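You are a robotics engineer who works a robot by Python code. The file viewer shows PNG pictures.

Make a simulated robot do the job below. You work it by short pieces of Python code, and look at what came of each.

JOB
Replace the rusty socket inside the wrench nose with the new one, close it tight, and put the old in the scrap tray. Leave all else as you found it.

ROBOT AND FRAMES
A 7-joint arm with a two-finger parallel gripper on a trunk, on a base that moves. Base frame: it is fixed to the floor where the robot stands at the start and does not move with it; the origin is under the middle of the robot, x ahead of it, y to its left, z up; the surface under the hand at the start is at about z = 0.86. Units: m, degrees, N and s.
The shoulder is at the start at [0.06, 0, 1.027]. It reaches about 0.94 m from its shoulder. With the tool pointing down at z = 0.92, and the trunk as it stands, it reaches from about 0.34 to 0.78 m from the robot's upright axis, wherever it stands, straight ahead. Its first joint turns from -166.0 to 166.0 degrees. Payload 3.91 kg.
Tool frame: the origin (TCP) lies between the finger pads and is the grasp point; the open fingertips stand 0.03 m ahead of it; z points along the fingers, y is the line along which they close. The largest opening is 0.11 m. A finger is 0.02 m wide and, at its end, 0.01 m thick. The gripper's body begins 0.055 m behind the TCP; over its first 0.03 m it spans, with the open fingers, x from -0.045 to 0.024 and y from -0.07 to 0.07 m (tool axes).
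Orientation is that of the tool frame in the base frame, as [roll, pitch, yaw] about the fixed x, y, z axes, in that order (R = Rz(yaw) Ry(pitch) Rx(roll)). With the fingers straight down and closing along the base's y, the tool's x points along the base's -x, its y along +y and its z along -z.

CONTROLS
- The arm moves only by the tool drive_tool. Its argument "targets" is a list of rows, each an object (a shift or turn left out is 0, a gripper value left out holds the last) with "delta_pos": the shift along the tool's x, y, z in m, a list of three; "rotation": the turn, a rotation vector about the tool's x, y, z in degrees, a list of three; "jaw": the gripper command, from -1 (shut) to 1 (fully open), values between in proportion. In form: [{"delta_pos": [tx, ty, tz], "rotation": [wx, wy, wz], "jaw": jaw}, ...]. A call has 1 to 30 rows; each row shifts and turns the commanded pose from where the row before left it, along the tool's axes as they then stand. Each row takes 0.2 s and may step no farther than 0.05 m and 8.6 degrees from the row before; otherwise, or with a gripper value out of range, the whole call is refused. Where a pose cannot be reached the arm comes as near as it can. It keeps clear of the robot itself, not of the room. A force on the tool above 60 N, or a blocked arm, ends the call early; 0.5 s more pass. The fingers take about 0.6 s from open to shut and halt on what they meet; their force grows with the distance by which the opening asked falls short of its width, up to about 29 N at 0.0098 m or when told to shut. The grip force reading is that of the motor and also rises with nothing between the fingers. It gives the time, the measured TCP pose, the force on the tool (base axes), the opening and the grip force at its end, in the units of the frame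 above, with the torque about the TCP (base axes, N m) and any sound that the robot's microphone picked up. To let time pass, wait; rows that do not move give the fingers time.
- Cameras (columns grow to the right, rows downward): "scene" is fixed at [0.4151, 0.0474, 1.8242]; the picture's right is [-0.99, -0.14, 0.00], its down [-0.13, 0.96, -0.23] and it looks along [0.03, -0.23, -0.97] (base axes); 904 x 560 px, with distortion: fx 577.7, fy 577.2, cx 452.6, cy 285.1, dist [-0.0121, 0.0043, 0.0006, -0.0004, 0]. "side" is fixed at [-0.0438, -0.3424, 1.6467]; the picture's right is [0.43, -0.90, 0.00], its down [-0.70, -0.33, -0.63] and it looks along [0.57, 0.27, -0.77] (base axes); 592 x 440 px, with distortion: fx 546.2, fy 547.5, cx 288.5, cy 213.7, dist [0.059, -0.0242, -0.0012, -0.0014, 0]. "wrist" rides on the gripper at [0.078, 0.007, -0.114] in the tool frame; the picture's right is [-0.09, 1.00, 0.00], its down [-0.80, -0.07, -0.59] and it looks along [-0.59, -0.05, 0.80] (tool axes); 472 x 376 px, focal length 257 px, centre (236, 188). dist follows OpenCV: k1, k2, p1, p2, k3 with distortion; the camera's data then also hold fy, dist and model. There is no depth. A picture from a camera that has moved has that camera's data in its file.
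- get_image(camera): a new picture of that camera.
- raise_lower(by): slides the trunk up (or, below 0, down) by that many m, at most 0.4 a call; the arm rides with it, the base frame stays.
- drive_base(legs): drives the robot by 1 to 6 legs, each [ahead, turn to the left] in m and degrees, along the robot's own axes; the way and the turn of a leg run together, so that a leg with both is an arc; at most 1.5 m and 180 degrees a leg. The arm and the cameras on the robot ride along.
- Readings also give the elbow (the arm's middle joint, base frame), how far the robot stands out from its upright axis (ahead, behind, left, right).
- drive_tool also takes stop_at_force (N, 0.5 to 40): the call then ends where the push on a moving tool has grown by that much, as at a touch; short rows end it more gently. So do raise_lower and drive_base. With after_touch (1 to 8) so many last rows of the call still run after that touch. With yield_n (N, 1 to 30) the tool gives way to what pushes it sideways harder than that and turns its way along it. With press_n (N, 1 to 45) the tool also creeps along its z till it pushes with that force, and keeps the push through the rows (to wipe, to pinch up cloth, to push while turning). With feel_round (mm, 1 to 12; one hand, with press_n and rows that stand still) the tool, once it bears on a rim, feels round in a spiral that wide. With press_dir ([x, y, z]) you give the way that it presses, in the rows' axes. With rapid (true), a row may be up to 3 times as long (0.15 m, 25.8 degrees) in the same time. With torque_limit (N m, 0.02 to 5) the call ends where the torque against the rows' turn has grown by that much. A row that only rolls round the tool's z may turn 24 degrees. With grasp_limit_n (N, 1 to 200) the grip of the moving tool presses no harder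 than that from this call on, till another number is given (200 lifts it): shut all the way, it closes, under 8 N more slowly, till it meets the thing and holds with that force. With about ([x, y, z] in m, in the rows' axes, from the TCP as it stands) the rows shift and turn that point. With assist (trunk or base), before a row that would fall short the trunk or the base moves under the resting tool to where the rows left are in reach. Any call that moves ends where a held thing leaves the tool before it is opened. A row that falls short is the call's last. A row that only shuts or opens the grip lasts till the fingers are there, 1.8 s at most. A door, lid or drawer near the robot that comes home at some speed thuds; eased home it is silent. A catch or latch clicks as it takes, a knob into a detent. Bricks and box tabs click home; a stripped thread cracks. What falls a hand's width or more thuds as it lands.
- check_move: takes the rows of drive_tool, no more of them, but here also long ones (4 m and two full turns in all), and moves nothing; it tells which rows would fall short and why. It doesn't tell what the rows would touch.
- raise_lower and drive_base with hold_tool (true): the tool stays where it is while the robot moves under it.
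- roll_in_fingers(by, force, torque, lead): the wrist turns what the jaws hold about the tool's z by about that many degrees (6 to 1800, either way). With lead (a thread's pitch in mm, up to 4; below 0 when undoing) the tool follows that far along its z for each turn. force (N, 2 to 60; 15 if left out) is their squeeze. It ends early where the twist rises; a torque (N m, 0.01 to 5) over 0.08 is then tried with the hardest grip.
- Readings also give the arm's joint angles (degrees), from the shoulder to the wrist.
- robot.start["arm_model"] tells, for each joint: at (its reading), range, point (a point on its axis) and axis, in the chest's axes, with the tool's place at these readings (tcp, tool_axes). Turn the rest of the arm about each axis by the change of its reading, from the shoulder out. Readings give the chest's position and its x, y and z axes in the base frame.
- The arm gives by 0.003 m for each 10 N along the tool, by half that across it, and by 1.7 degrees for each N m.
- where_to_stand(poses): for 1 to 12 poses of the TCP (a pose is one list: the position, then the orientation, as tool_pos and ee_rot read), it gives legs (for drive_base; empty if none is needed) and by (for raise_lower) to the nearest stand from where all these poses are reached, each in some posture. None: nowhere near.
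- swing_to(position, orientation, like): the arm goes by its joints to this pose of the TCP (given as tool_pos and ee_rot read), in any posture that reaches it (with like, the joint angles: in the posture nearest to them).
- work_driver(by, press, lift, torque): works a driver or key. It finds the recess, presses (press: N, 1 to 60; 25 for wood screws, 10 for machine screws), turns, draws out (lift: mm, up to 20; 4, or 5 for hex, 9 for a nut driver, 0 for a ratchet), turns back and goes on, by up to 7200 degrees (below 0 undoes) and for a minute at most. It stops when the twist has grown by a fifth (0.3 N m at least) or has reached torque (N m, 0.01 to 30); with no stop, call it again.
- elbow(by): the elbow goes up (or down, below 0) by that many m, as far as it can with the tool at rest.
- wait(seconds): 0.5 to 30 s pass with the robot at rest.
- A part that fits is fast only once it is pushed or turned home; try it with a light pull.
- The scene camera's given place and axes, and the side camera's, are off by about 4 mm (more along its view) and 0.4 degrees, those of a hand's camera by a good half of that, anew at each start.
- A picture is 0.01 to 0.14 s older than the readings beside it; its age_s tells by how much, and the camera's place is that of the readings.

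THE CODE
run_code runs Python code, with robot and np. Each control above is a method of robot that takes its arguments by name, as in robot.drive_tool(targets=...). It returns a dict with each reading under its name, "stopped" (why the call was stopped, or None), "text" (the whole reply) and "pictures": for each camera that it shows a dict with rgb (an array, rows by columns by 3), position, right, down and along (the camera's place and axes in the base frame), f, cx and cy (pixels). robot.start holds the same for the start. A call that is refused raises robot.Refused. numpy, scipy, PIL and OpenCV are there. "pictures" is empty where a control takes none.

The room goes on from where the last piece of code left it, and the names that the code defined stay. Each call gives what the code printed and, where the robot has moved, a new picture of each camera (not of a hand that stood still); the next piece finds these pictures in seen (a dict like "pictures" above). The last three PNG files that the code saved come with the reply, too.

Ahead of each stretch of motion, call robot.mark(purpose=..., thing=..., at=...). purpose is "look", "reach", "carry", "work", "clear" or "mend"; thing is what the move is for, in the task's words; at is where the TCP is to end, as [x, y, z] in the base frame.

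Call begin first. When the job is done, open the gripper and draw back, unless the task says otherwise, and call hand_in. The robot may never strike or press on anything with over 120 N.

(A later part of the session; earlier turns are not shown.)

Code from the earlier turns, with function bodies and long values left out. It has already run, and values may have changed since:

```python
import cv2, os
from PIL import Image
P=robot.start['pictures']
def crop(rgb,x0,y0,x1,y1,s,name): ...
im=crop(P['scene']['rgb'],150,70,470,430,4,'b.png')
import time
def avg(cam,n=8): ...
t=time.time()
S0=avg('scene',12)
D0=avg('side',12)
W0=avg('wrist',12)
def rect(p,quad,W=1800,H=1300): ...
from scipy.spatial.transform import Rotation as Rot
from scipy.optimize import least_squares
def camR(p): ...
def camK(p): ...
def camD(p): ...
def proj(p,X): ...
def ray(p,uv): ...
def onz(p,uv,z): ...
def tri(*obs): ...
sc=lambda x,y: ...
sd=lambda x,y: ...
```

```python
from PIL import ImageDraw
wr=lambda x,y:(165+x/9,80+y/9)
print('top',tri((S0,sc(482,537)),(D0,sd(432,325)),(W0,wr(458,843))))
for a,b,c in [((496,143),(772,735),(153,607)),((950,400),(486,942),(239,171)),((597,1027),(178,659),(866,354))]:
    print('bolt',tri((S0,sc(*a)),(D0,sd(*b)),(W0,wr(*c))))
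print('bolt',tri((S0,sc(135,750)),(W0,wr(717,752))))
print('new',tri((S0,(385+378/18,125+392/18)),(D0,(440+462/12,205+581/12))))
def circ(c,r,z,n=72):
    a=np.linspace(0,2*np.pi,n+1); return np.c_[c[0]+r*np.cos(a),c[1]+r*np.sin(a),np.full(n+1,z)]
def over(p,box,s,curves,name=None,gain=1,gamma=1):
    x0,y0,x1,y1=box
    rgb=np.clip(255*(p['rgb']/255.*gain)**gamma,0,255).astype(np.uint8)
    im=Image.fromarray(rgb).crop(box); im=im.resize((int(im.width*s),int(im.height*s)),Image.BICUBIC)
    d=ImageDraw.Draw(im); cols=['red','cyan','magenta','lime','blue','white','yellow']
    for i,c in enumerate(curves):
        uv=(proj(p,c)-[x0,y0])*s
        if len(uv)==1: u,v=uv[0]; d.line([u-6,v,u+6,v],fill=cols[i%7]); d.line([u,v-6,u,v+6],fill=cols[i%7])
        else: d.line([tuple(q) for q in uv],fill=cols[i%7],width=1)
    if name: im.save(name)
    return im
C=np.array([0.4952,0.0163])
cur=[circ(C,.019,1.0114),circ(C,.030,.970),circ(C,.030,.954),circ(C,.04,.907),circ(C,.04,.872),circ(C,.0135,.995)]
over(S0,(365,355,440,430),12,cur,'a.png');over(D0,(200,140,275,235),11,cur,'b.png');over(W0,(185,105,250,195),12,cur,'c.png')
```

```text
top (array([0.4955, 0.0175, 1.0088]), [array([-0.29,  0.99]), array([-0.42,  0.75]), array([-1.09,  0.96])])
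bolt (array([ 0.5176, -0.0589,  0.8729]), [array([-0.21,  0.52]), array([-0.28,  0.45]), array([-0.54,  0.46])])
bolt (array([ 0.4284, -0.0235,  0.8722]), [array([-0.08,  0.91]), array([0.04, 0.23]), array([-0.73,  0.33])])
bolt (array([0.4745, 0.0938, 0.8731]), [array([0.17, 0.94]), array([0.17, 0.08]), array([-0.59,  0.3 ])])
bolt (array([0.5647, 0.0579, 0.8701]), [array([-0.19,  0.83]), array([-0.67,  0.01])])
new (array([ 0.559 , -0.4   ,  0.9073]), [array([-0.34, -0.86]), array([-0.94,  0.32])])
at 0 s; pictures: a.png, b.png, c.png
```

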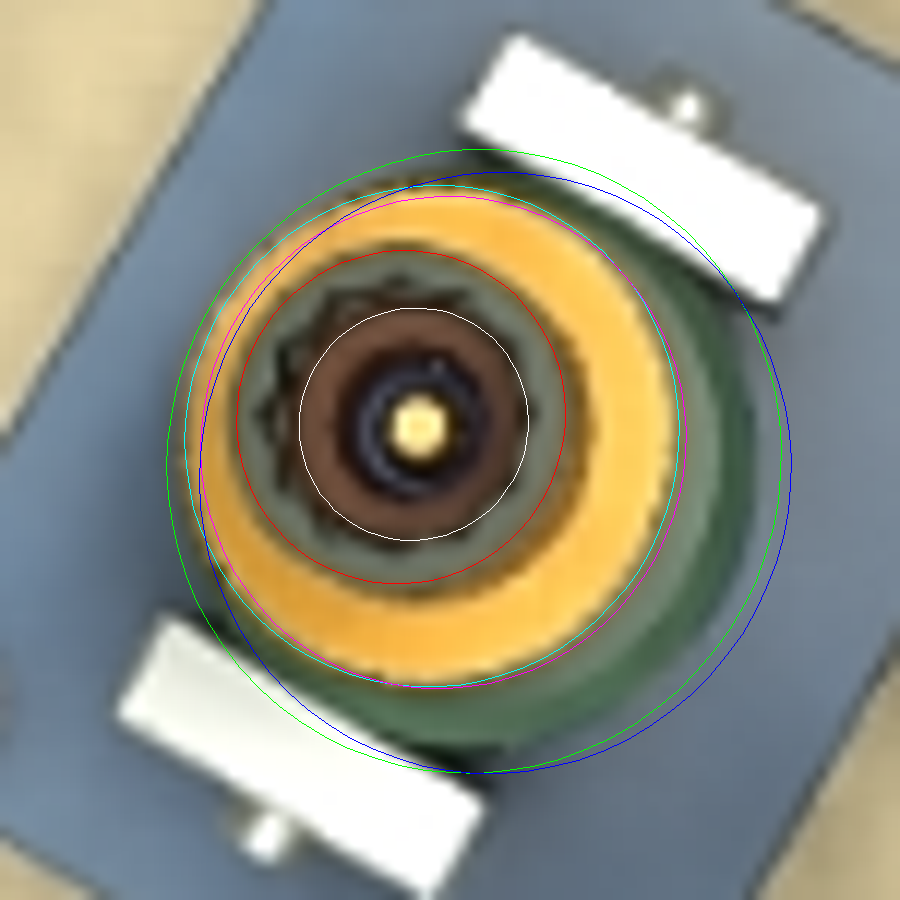

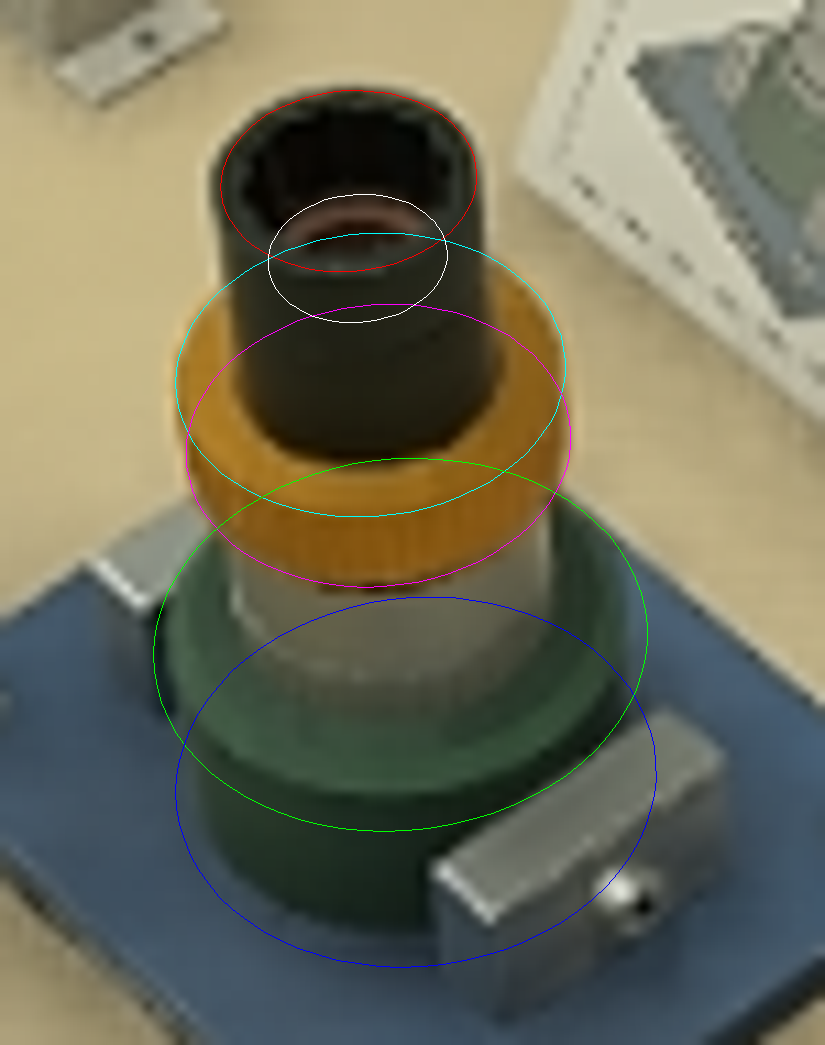

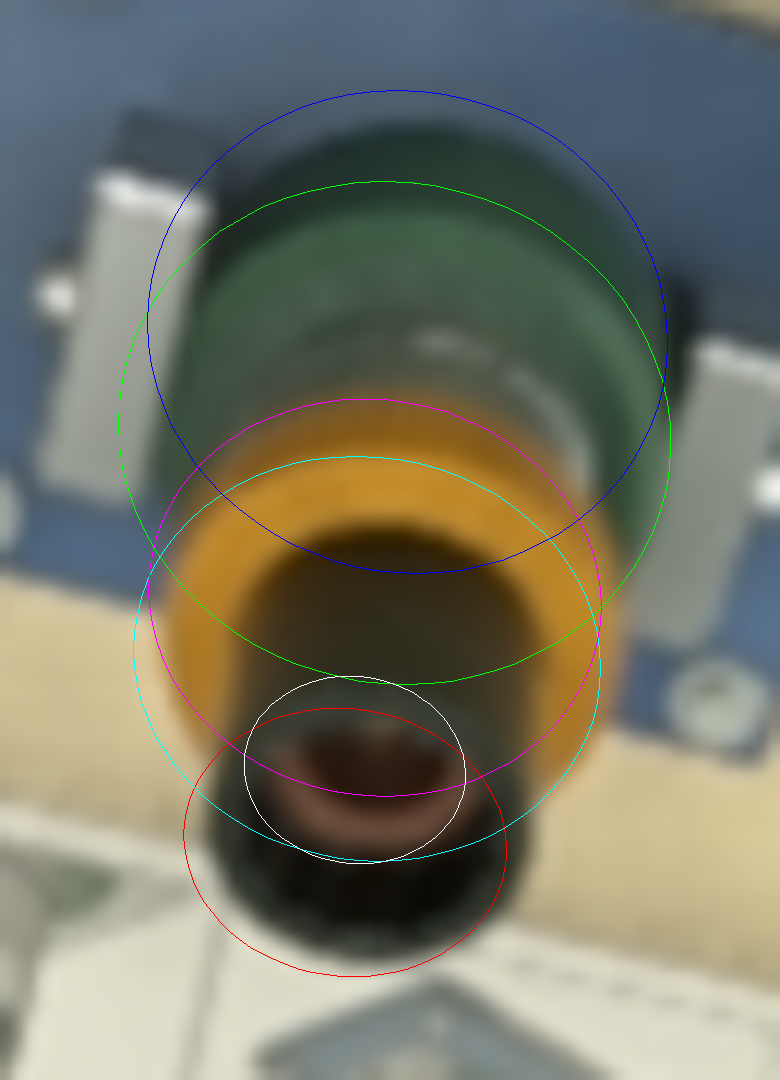

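```python
def Rof(r): return Rot.from_euler('xyz',r['ee_rot'],degrees=True)
def Rdown(yaw): return Rot.from_euler('xyz',[180,0,yaw],degrees=True)
st=robot.start
def toolpts(r,pts): return np.array(r['tool_pos'])+Rof(r).apply(np.array(pts,float))
def fingers(r):
    w=r['gripper_width']/2; out=[]
    for s in (-1,1):
        out.append(toolpts(r,[[.01,s*w,-.03],[.01,s*w,.03],[-.01,s*w,.03],[-.01,s*w,-.03]]))
        out.append(toolpts(r,[[.01,s*w,.03],[.01,s*(w+.01),.03],[-.01,s*(w+.01),.03],[-.01,s*w,.03]]))
    return out
over(W0,(0,100,472,376),4,fingers(st),'a.png',gamma=.7)
over(D0,(20,0,230,150),7,fingers(st),'b.png',gamma=.7)
over(S0,(430,345,600,525),6,fingers(st),'c.png')
for n,a,b in [('tray',(516,237),(356,331)),('tray',(577,269),(300,380)),('tray',(534,346),(235,311)),('tray',(473,312),(291,269))]:
    print(n,tri((S0,a),(D0,b)))
print('can top',tri((S0,(189,469)),(D0,(230,39))))
print('block',tri((S0,(296,481)),(D0,(204.7,131.5))))
for uv in [(357,55),(640,201),(452,559),(19,545)]: print('table',onz(S0,uv,.862))
```

```text
tray (array([ 0.3507, -0.2679,  0.8911]), [array([-0.19, -0.37]), array([-0.45,  0.13])])
tray (array([ 0.2437, -0.2243,  0.8954]), [array([0.02, 0.04]), array([ 0.05, -0.01])])
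tray (array([ 0.301 , -0.087 ,  0.8939]), [array([-0.02, -0.04]), array([-0.04,  0.01])])
tray (array([ 0.4071, -0.1307,  0.8934]), [array([-0.67, -1.19]), array([-1.32,  0.35])])
can top (array([0.7451, 0.1554, 1.0418]), [array([0.12, 0.23]), array([ 0.17, -0.04])])
block (array([0.6423, 0.1718, 0.8846]), [array([0.29, 0.52]), array([ 0.44, -0.09])])
table [ 0.6866 -0.5953  0.862 ]
table [ 0.1376 -0.3742  0.862 ]
table [0.3874 0.2537 0.862 ]
table [1.0569 0.3272 0.862 ]
at 0 s; pictures: a.png, b.png, c.png
```

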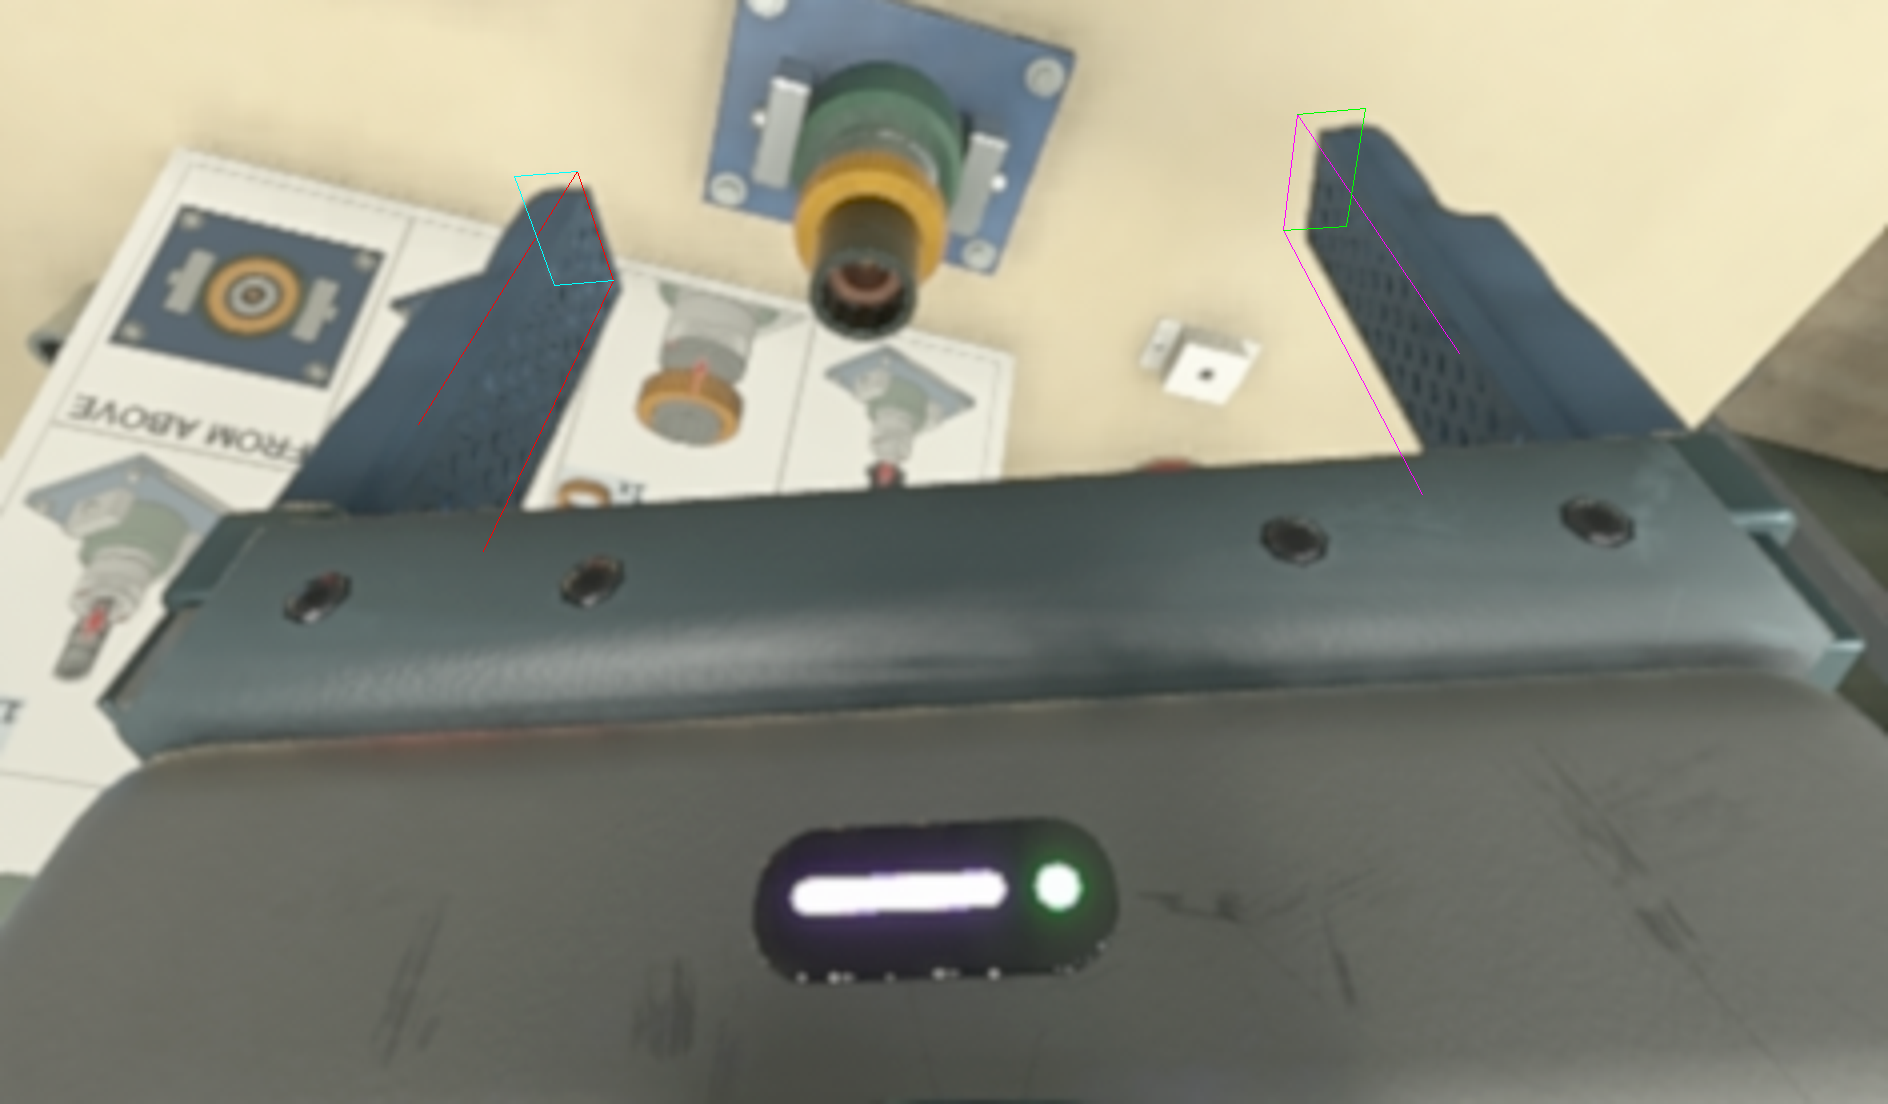

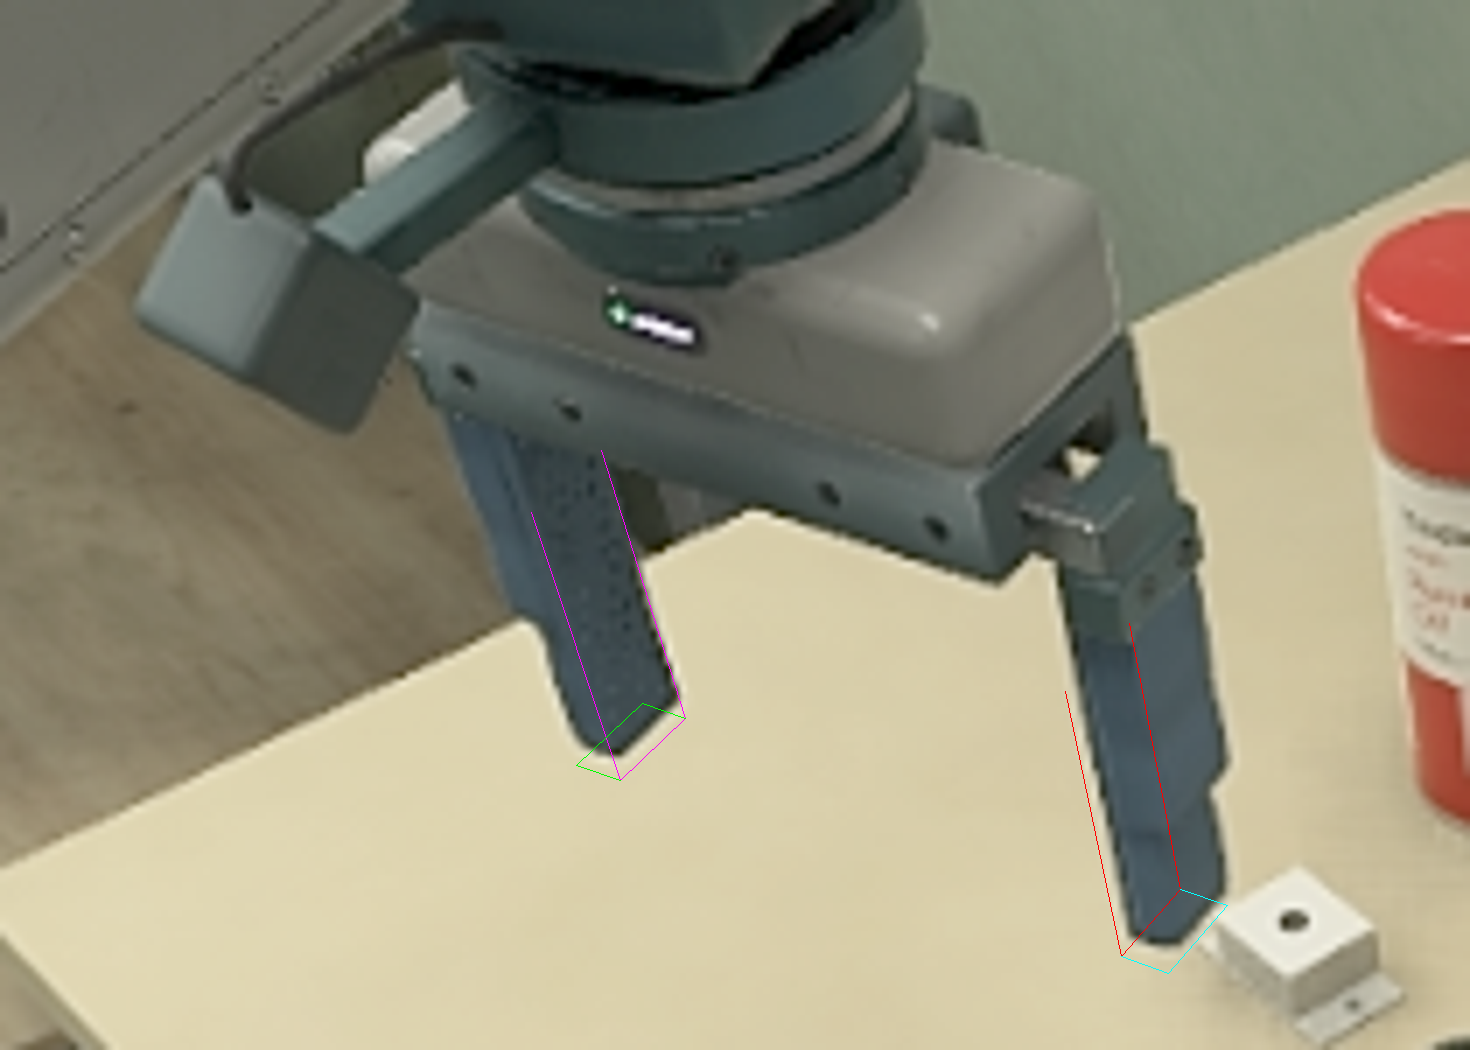

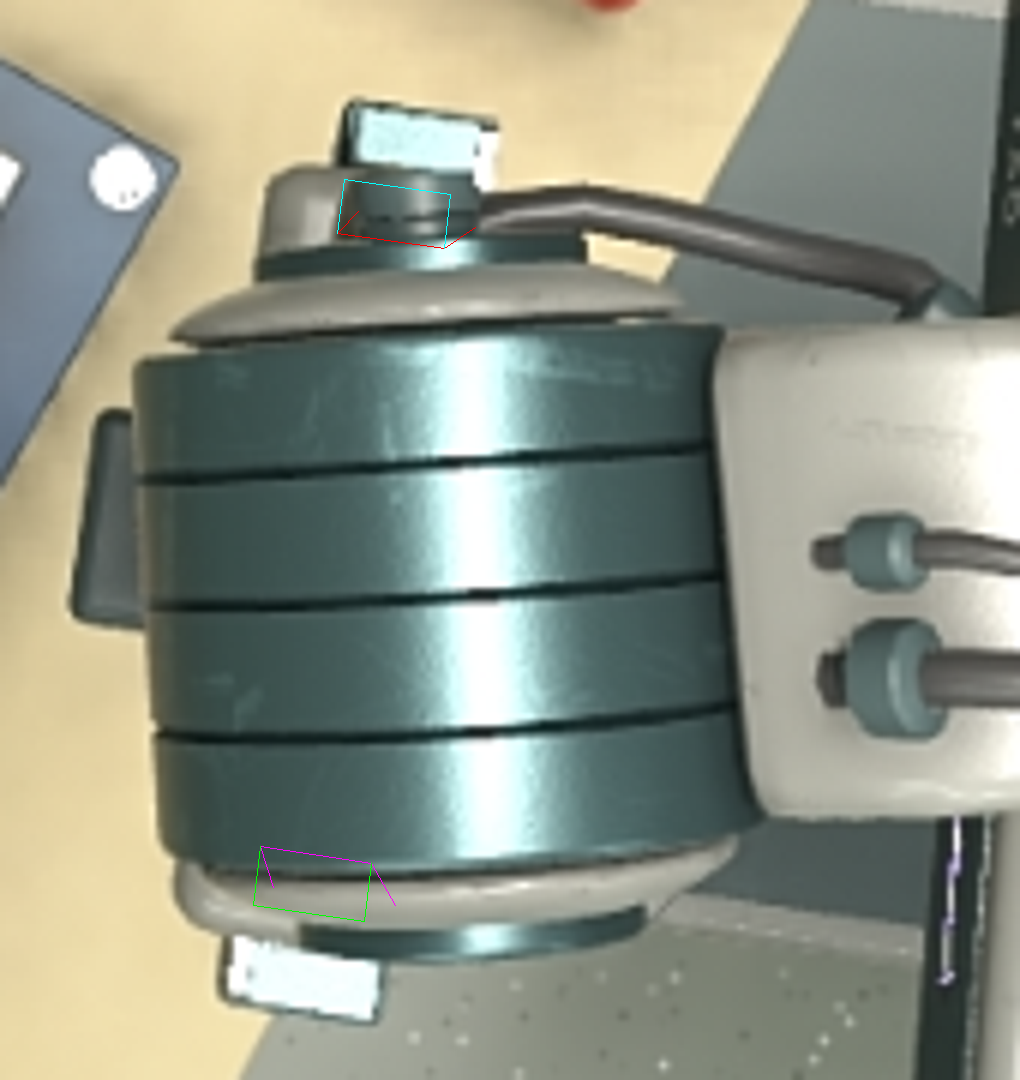

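```python
from scipy.interpolate import PchipInterpolator
def jaw(w): return float(np.clip(2*w/0.11-1,-1,1))
LOG=[]
def show(r,full=False):
    global st
    st=r; LOG.append({k:v for k,v in r.items() if k!='pictures'})
    skip=('elbow','trunk','robot x','stands','chest axes')
    print('\n'.join(l for l in r['text'].split('\n') if full or not l.startswith(skip)))
    return r
def rows_from(poses,p0,R0):
    rows=[]
    for p,R,j in poses:
        row={'delta_pos':[float(x) for x in R0.inv().apply(np.array(p)-p0)],'rotation':[float(x) for x in (R0.inv()*R).as_rotvec(degrees=True)]}
        if j is not None: row['jaw']=float(j)
        rows.append(row); p0=np.array(p); R0=R
    return rows
def rounded(pts,rad):
    pts=[np.array(p,float) for p in pts]; out=[pts[0]]
    for a,b,c in zip(pts,pts[1:],pts[2:]):
        la,lc=np.linalg.norm(a-b),np.linalg.norm(c-b)
        A=b+(a-b)/la*min(rad,la*.5); Cc=b+(c-b)/lc*min(rad,lc*.5)
        for t in np.linspace(0,1,12): out.append((1-t)**2*A+2*t*(1-t)*b+t*t*Cc)
    out.append(pts[-1]); out=np.array(out)
    s=np.r_[0,np.cumsum(np.linalg.norm(np.diff(out,axis=0),axis=1)+1e-9)]
    return (lambda u:np.array([np.interp(u*s[-1],s,out[:,k]) for k in range(3)])),s[-1]
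def ease(t,a=.22):
    v=1/(1-a)
    return v*t*t/(2*a) if t<a else (1-v*(1-t)**2/(2*a) if t>1-a else v*(t-a/2))
def plan(pts,yaw0,yaw1,win=(0,1),jw=None,jwin=(0,1),step=.035,rad=.04,Rfun=None,nmin=3,frm=None):
    """pts: waypoints after the present place; yaw is unwrapped; jw=(from,to) opening"""
    frm=frm or st
    p0=np.array(frm['tool_pos']); R0=Rof(frm)
    f,L=rounded([p0]+list(pts),rad)
    for n in range(nmin,200):
        poses=[]
        for i in range(1,n+1):
            u=ease(i/n); w=np.clip((u-win[0])/(win[1]-win[0]),0,1)
            if win!=(0,1): w=ease(w,.15)
            R=Rfun(w) if Rfun else Rdown(yaw0+(yaw1-yaw0)*w)
            j=None
            if jw is not None: j=jaw(jw[0]+(jw[1]-jw[0])*np.clip((u-jwin[0])/(jwin[1]-jwin[0]),0,1))
            poses.append((f(u),R,j))
        rows=rows_from(poses,p0,R0)
        if max(np.linalg.norm(r['delta_pos']) for r in rows)<=step and max(np.linalg.norm(r['rotation']) for r in rows)<=8.5: return rows
rows=plan([[0.495,0.0165,1.09],[0.495,0.0165,1.055]],179.9,35,jw=(.11,.082))
print(len(rows)); print(robot.check_move(targets=rows)['text'])
robot.mark(purpose='reach',thing='ring nut of the wrench nose',at=[0.495,0.0165,0.983])
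r=show(robot.drive_tool(targets=rows),True); print(r.keys(), r['pictures'].keys())
```

```text
22
every row is in reach
time: 4.8
tool_pos: [0.4944, 0.0187, 1.056]
ee_rot: [-180.0, 0.0, 35.0]
contact_force: [-0.1, 0.0, 0.1]
torque: [-0.03, 0.0, 0.0]
gripper_width: 0.0823
grasp_force: 0.0
joint angles: [-10.9, 11.1, -9.8, 107.1, 2.1, 62.1, 145.1]
elbow: [0.1687, 0.0147, 1.393]
joints allow a turn about the tool's z of: [30.0, -330.0]
trunk travel left (down, up): [-0.472, 0.138]
robot x, y, heading: [-0.0024, 0.0041, -0.2]
stands out: [0.589, 0.25, 0.258, 0.258]
chest position: [-0.0007, -0.0007, 1.0266]
chest axes: [[1.0, 0.0, 0.0], [0.0, 1.0, -0.0001], [0.0, 0.0001, 1.0]]
dict_keys(['stopped', 'text', 'time', 'tool_pos', 'ee_rot', 'contact_force', 'torque', 'gripper_width', 'grasp_force', 'joint angles', 'elbow', "joints allow a turn about the tool's z of", 'trunk travel left (down, up)', 'robot x, y, heading', 'stands out', 'chest position', 'chest axes', 'pictures']) dict_keys([])
at 5 s; pictures: scene, wrist, side
```

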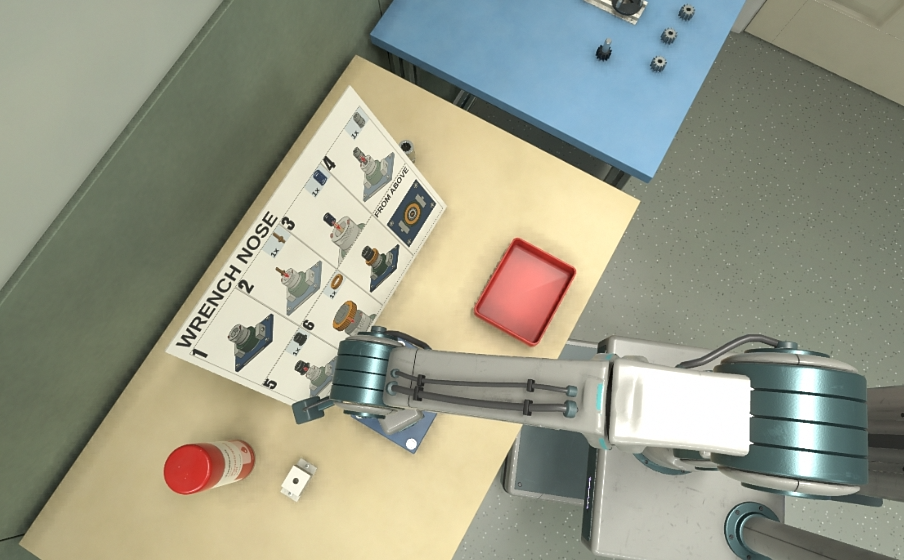

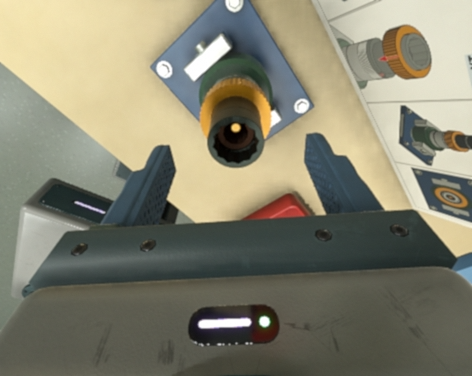

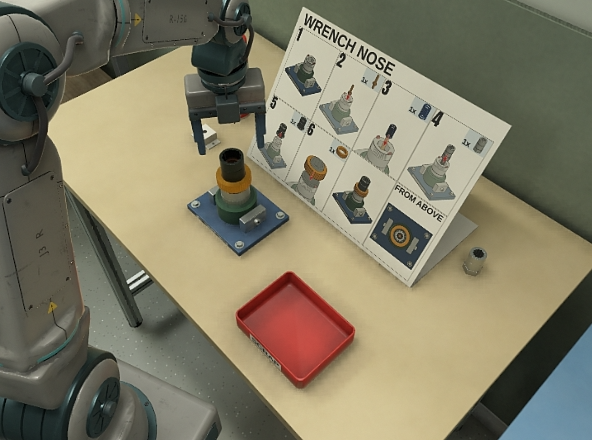

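```python
W1=avg('wrist',10)
r=robot.get_image(camera='wrist'); print(r['text']); print(r.keys())
for W,s in ((W0,robot.start),(W1,st)):
    print(W['position'],Rof(s).inv().apply(W['position']-np.array(s['tool_pos'])), Rof(s).inv().apply(camR(W)).ravel())
cur=[circ(C,.020,1.010),circ(C,.030,.969),circ(C,.030,.953),circ(C,.036,.907),circ(C,.036,.871),circ(C,.0135,.993)]
over(W1,(130,0,330,190),7,cur+fingers(st),'a.png',gamma=.7)
over(W1,(130,0,330,190),7,[],'b.png',gamma=.7)
```

```text
taken
dict_keys(['stopped', 'text', 'taken', 'pictures'])
[0.2961 0.0654 1.3147] [ 0.0772  0.0078 -0.1146] [-0.0863  0.9963 -0.0002 -0.8007 -0.0695 -0.5951 -0.5929 -0.0512  0.8037]
[0.5632 0.0577 1.17  ] [ 0.0787  0.0075 -0.114 ] [-0.0861  0.9963  0.0001 -0.8008 -0.0692 -0.5949 -0.5927 -0.0513  0.8038]
at 5 s; pictures: a.png, b.png
```

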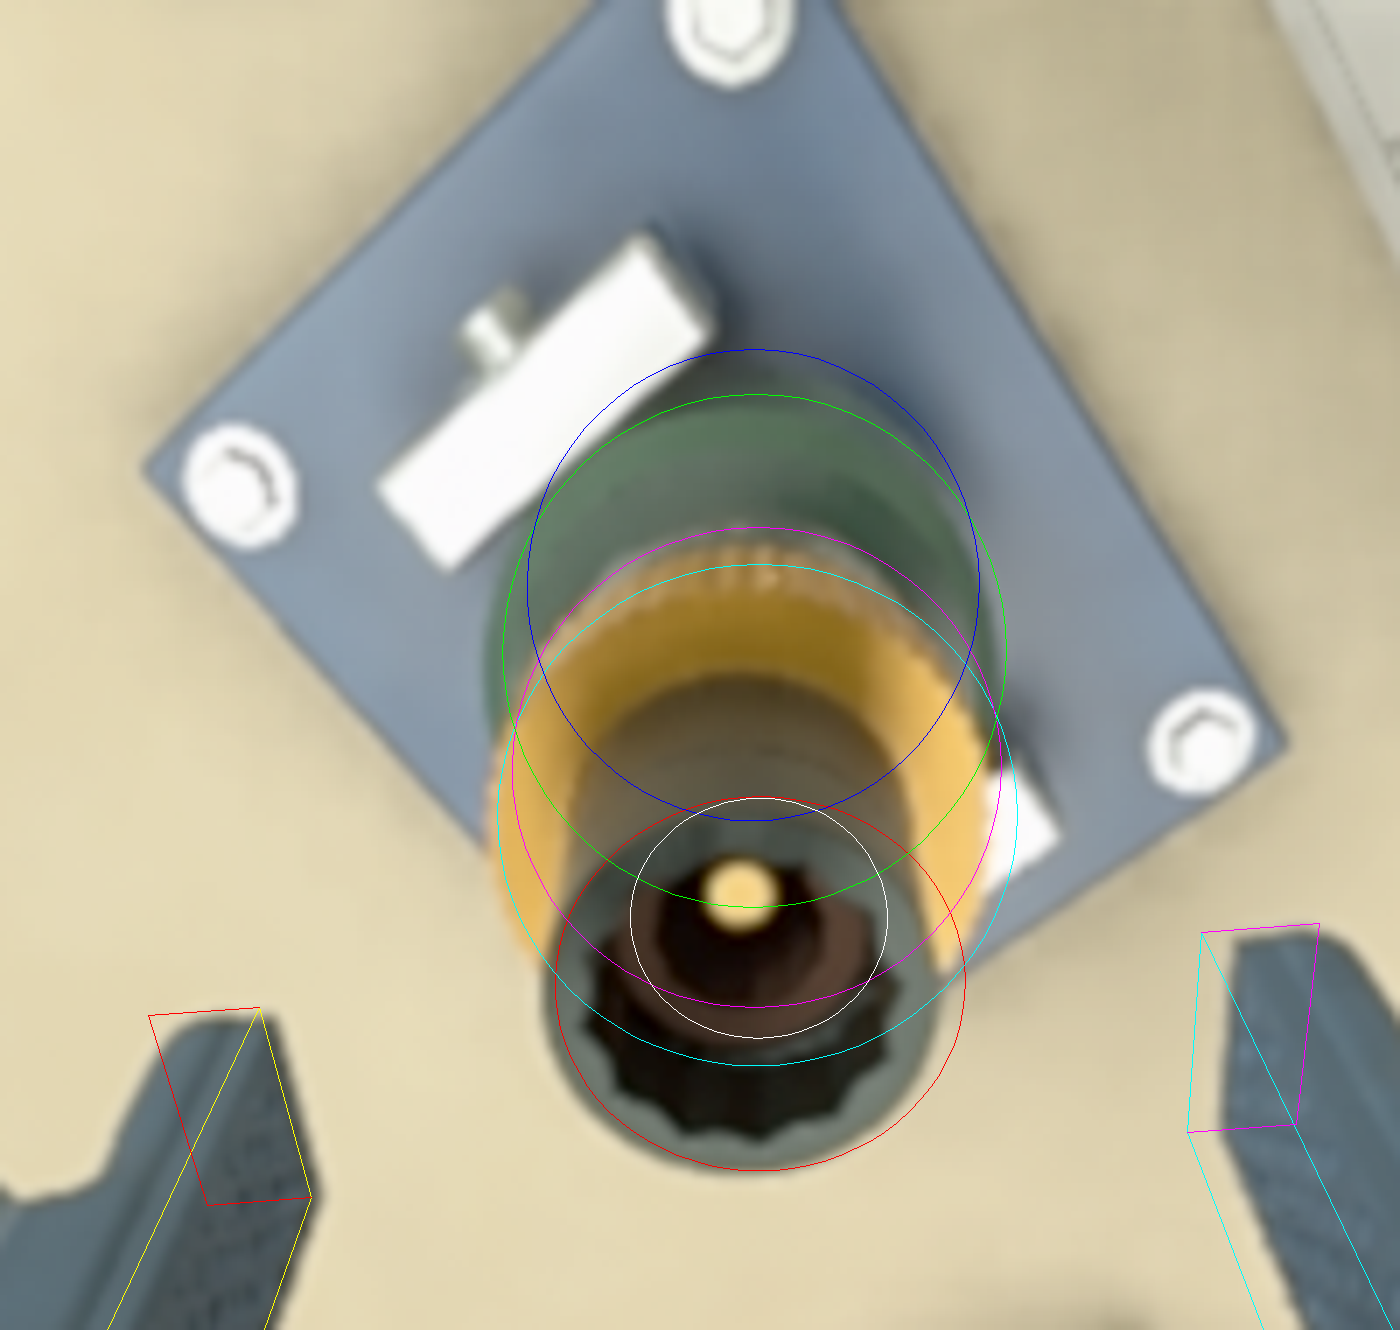

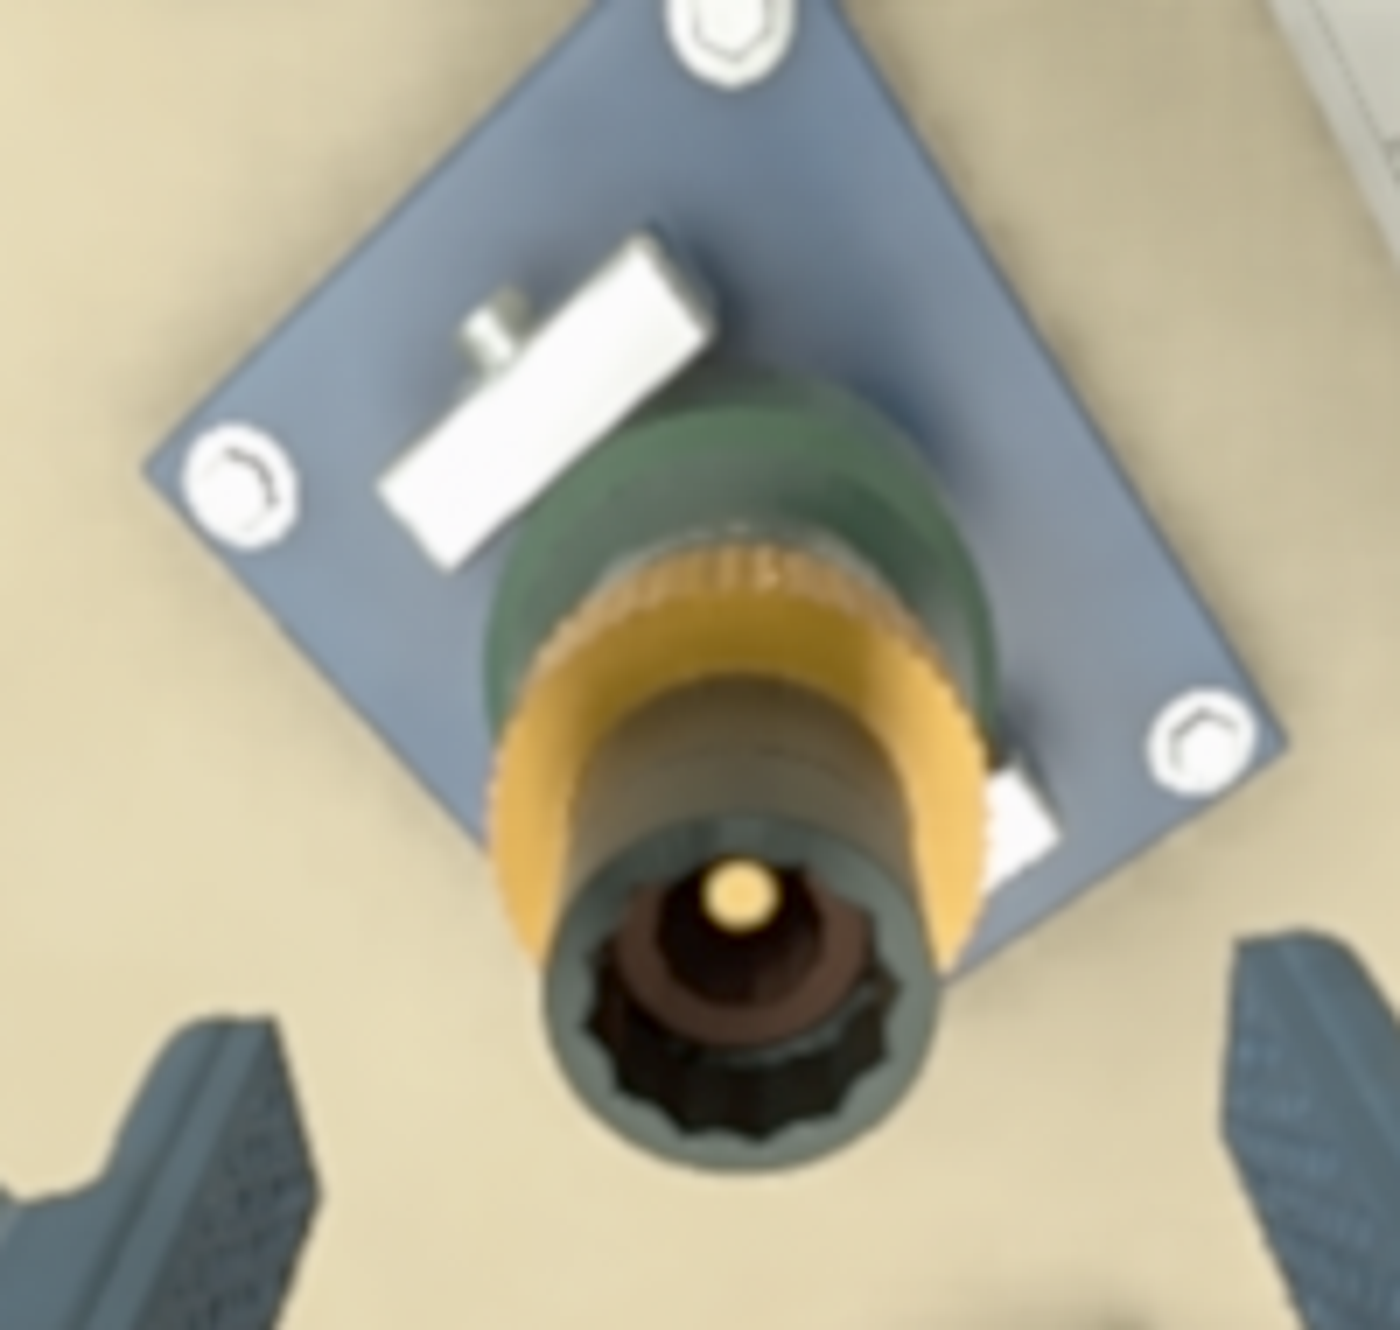

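```python
w1=lambda x,y:(130+x/7,y/7)
VIEWS={'S':dict(p=S0,cam='scene'),'D':dict(p=D0,cam='side'),'W0':dict(p=W0,cam='wrist',st=robot.start),'W1':dict(p=W1,cam='wrist',st=st)}
OBS=[]
def add(v,f,**k):
    for n,uv in k.items(): OBS.append((v,n,np.array(f(*uv))))
add('S',sc,top=(482,537),B1=(496,143),B2=(950,400),B3=(597,1027),B4=(135,750),K1=(477,57),K2=(1038,378),K3=(622,1118),K4=(50,775),J1=(267,762),J2=(305,686),J3=(545,826),J4=(505,902),J5=(571,251),J6=(800,385))
add('D',sd,top=(432,325),B1=(772,735),B2=(486,942),B3=(178,659),K1=(835,745),K2=(487,995),K3=(118,665),J6=(524,796),J4=(270,570))
add('W0',wr,top=(458,841),B1=(153,607),B2=(239,171),B3=(866,354),B4=(717,752),K1=(95,633),K4=(752,800),J5=(209,588),J6=(255,354),J4=(783,499))
add('W1',w1,top=(742,993),B3=(240,487),B1=(1202,742),K3=(140,467),K1=(1292,746),J1=(641,238),J2=(708,335),J3=(448,573),J4=(377,487),J6=(1061,836))
# fingertip corners in the tool frame: (view, side, xsign, width, uv)
w0b=lambda x,y:(x/4,100+y/4); d0b=lambda x,y:(20+x/7,y/7)
FOBS=[('W0',-1,1,.11,w0b(588,186)),('W0',-1,-1,.11,w0b(621,289)),('W0',1,1,.11,w0b(1320,131)),('W0',1,-1,.11,w0b(1308,238)),
      ('W1',-1,1,.082,w1(275,1015)),('W1',-1,-1,.082,w1(324,1196)),('W1',1,1,.082,w1(1236,939)),('W1',1,-1,.082,w1(1220,1132)),
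      ('D',1,1,.11,d0b(620,757)),('D',1,-1,.11,d0b(680,700)),('D',-1,1,.11,d0b(1130,937))]
TC=np.array([0.078,0.0074,-0.1142]); RC=Rof(st).inv().apply(camR(W1))
def corr(p,e):
    R=camR(p); R2=Rot.from_rotvec(e[3:6]).as_matrix()@R
    q=dict(p); q['position']=p['position']+e[:3]@R; q['right'],q['down'],q['along']=R2; return q
def campose_tool(p):
    Rt=camR(p).T@RC; return p['position']-Rt@TC, Rot.from_matrix(Rt)
def BA(verbose=True):
    global E,PT,CV,FP
    names=sorted({o[1] for o in OBS}); wv=[v for v in VIEWS if VIEWS[v]['cam']=='wrist']
    X0=np.array([tri(*[(VIEWS[v]['p'],uv) for v,m,uv in OBS if m==n])[0] for n in names])
    def unpack(x):
        E={'scene':x[0:6],'side':x[6:12],'wrist':x[12:18]}; fp=x[18:22]
        dv=dict(zip(wv,x[22:22+6*len(wv)].reshape(-1,6))); PT=dict(zip(names,x[22+6*len(wv):].reshape(-1,3)))
        CV={v:corr(corr(d['p'],dv[v]) if v in dv else d['p'],E[d['cam']]) for v,d in VIEWS.items()}
        return E,fp,dv,PT,CV
    def res(x):
        E,fp,dv,PT,CV=unpack(x); R=[]
        for v,n,uv in OBS: R+=list((proj(CV[v],PT[n])[0]-uv)/.3)
        for v,s,xs,w,uv in FOBS:
            vv=v if v in dv else 'W0'
            tp,tR=campose_tool(corr(VIEWS[vv]['p'],dv[vv]))
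            R+=list((proj(CV[v],tp+tR.apply([fp[3]+xs*fp[0],s*(w/2+fp[1]),fp[2]]))[0]-uv)/.5)
        for c,(a,b) in {'scene':(.003,.3),'side':(.003,.3),'wrist':(.0018,.18)}.items(): R+=list(E[c][:3]/a)+list(E[c][3:]/np.radians(b))
        R+=list((fp-[.01,0,.029,0])/[.001,.001,.002,.0003])
        for v in dv: R+=list(dv[v][:3]/.0004)+list(dv[v][3:]/np.radians(.04))
        m=(PT['B1']+PT['B2']+PT['B3']+PT['B4'])/4
        R+=list((PT['top']-m)[:2]/.0003)+[(PT[b][2]-m[2])/.0001 for b in ('B1','B2','B3','B4')]
        return np.array(R)
    s=least_squares(res,np.r_[np.zeros(18),.01,0,.029,0,np.zeros(6*len(wv)),X0.ravel()],x_scale=.001,loss='soft_l1')
    E,FP,dv,PT,CV=unpack(s.x)
    if verbose:
        print('rms',np.sqrt(np.mean(s.fun**2)),'max',np.abs(s.fun).max())
        for c in E: print(c,E[c][:3]*1000,np.degrees(E[c][3:]))
        print('finger',FP); print({v:np.round(dv[v][:3]*1000,2) for v in dv})
        for n in names: print(n,PT[n])
BA()
for v in ('W0','W1'): print(campose_tool(VIEWS[v]['p'])[0],VIEWS[v]['st']['tool_pos'])
```

```text
rms 8.639558876719066 max 95.8407427525043
scene [-0.1923  1.2915 -0.5946] [ 0.0465 -0.1112  0.3362]
side [-0.606   0.1045  2.5091] [ 0.1697  0.1095 -0.1055]
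wrist [-2.4415  0.1383 -0.5882] [-0.2089 -0.1417  0.022 ]
finger [0.0095 0.001  0.0291 0.0001]
{'W0': array([ 0.38, -0.28, -0.01]), 'W1': array([ 0.87,  0.12, -0.1 ])}
B1 [ 0.5146 -0.058   0.8724]
B2 [ 0.4255 -0.0228  0.8724]
B3 [0.4714 0.0945 0.8724]
B4 [0.5609 0.059  0.8724]
J1 [0.534  0.0572 0.8984]
J2 [0.5291 0.0442 0.902 ]
J3 [0.4842 0.0614 0.901 ]
J4 [0.4891 0.0749 0.8988]
J5 [ 0.4951 -0.0371  0.9056]
J6 [ 0.4676 -0.0211  0.8597]
K1 [ 0.5211 -0.0731  0.869 ]
K2 [ 0.4107 -0.0298  0.8718]
K3 [0.465  0.1095 0.8686]
K4 [0.5757 0.0657 0.8695]
top [0.4932 0.0183 1.0067]
[0.3741 0.0579 1.2005] [0.3733, 0.0575, 1.2001]
[0.4951 0.019  1.0558] [0.4944, 0.0187, 1.056]
at 5 s; pictures: none, as the robot has not moved
```

```python
OBS=[(v,'J5' if (v,n)==('W1','J6') else n,uv) for v,n,uv in OBS]
BA()
for v,n,uv in OBS:
    e=proj(CV[v],PT[n])[0]-uv
    if np.abs(e).max()>.6: print(v,n,e)
C=PT['top'][:2].copy()
cur=[circ(C,.0195,1.0067),circ(C,.0295,.9665),circ(C,.0295,.950),circ(C,.0365,.905),circ(C,.0365,.869),circ(C,.013,.990)]
over(CV['D'],(200,140,275,235),11,cur,'b.png');over(CV['W0'],(185,105,250,195),12,cur,'c.png');over(CV['W1'],(185,40,285,180),8,cur,'a.png',gamma=.7)
```

```text
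rms 0.5972264456636187 max 2.2989871899811005
scene [-0.4696  0.9883 -1.0227] [ 0.0618 -0.1334  0.3581]
side [-0.6359 -0.1174  2.9098] [ 0.198   0.1209 -0.1363]
wrist [-2.5028  0.249  -0.3811] [-0.2711 -0.1612  0.0214]
finger [0.0094 0.0009 0.0292 0.    ]
{'W0': array([ 0.38, -0.29, -0.01]), 'W1': array([ 0.83,  0.13, -0.09])}
B1 [ 0.5145 -0.058   0.872 ]
B2 [ 0.4254 -0.0228  0.872 ]
B3 [0.4714 0.0946 0.872 ]
B4 [0.5608 0.0591 0.872 ]
J1 [0.5339 0.0573 0.8977]
J2 [0.5291 0.0442 0.9013]
J3 [0.4841 0.0615 0.9004]
J4 [0.489  0.0749 0.8984]
J5 [ 0.4964 -0.0374  0.9007]
J6 [ 0.4517 -0.0205  0.8983]
K1 [ 0.5211 -0.0731  0.8685]
K2 [ 0.4105 -0.0298  0.8718]
K3 [0.465  0.1096 0.8682]
K4 [0.5757 0.0658 0.8687]
top [0.4931 0.0183 1.0064]
D top [-0.2393  0.6897]
at 5 s; pictures: b.png, c.png, a.png
```

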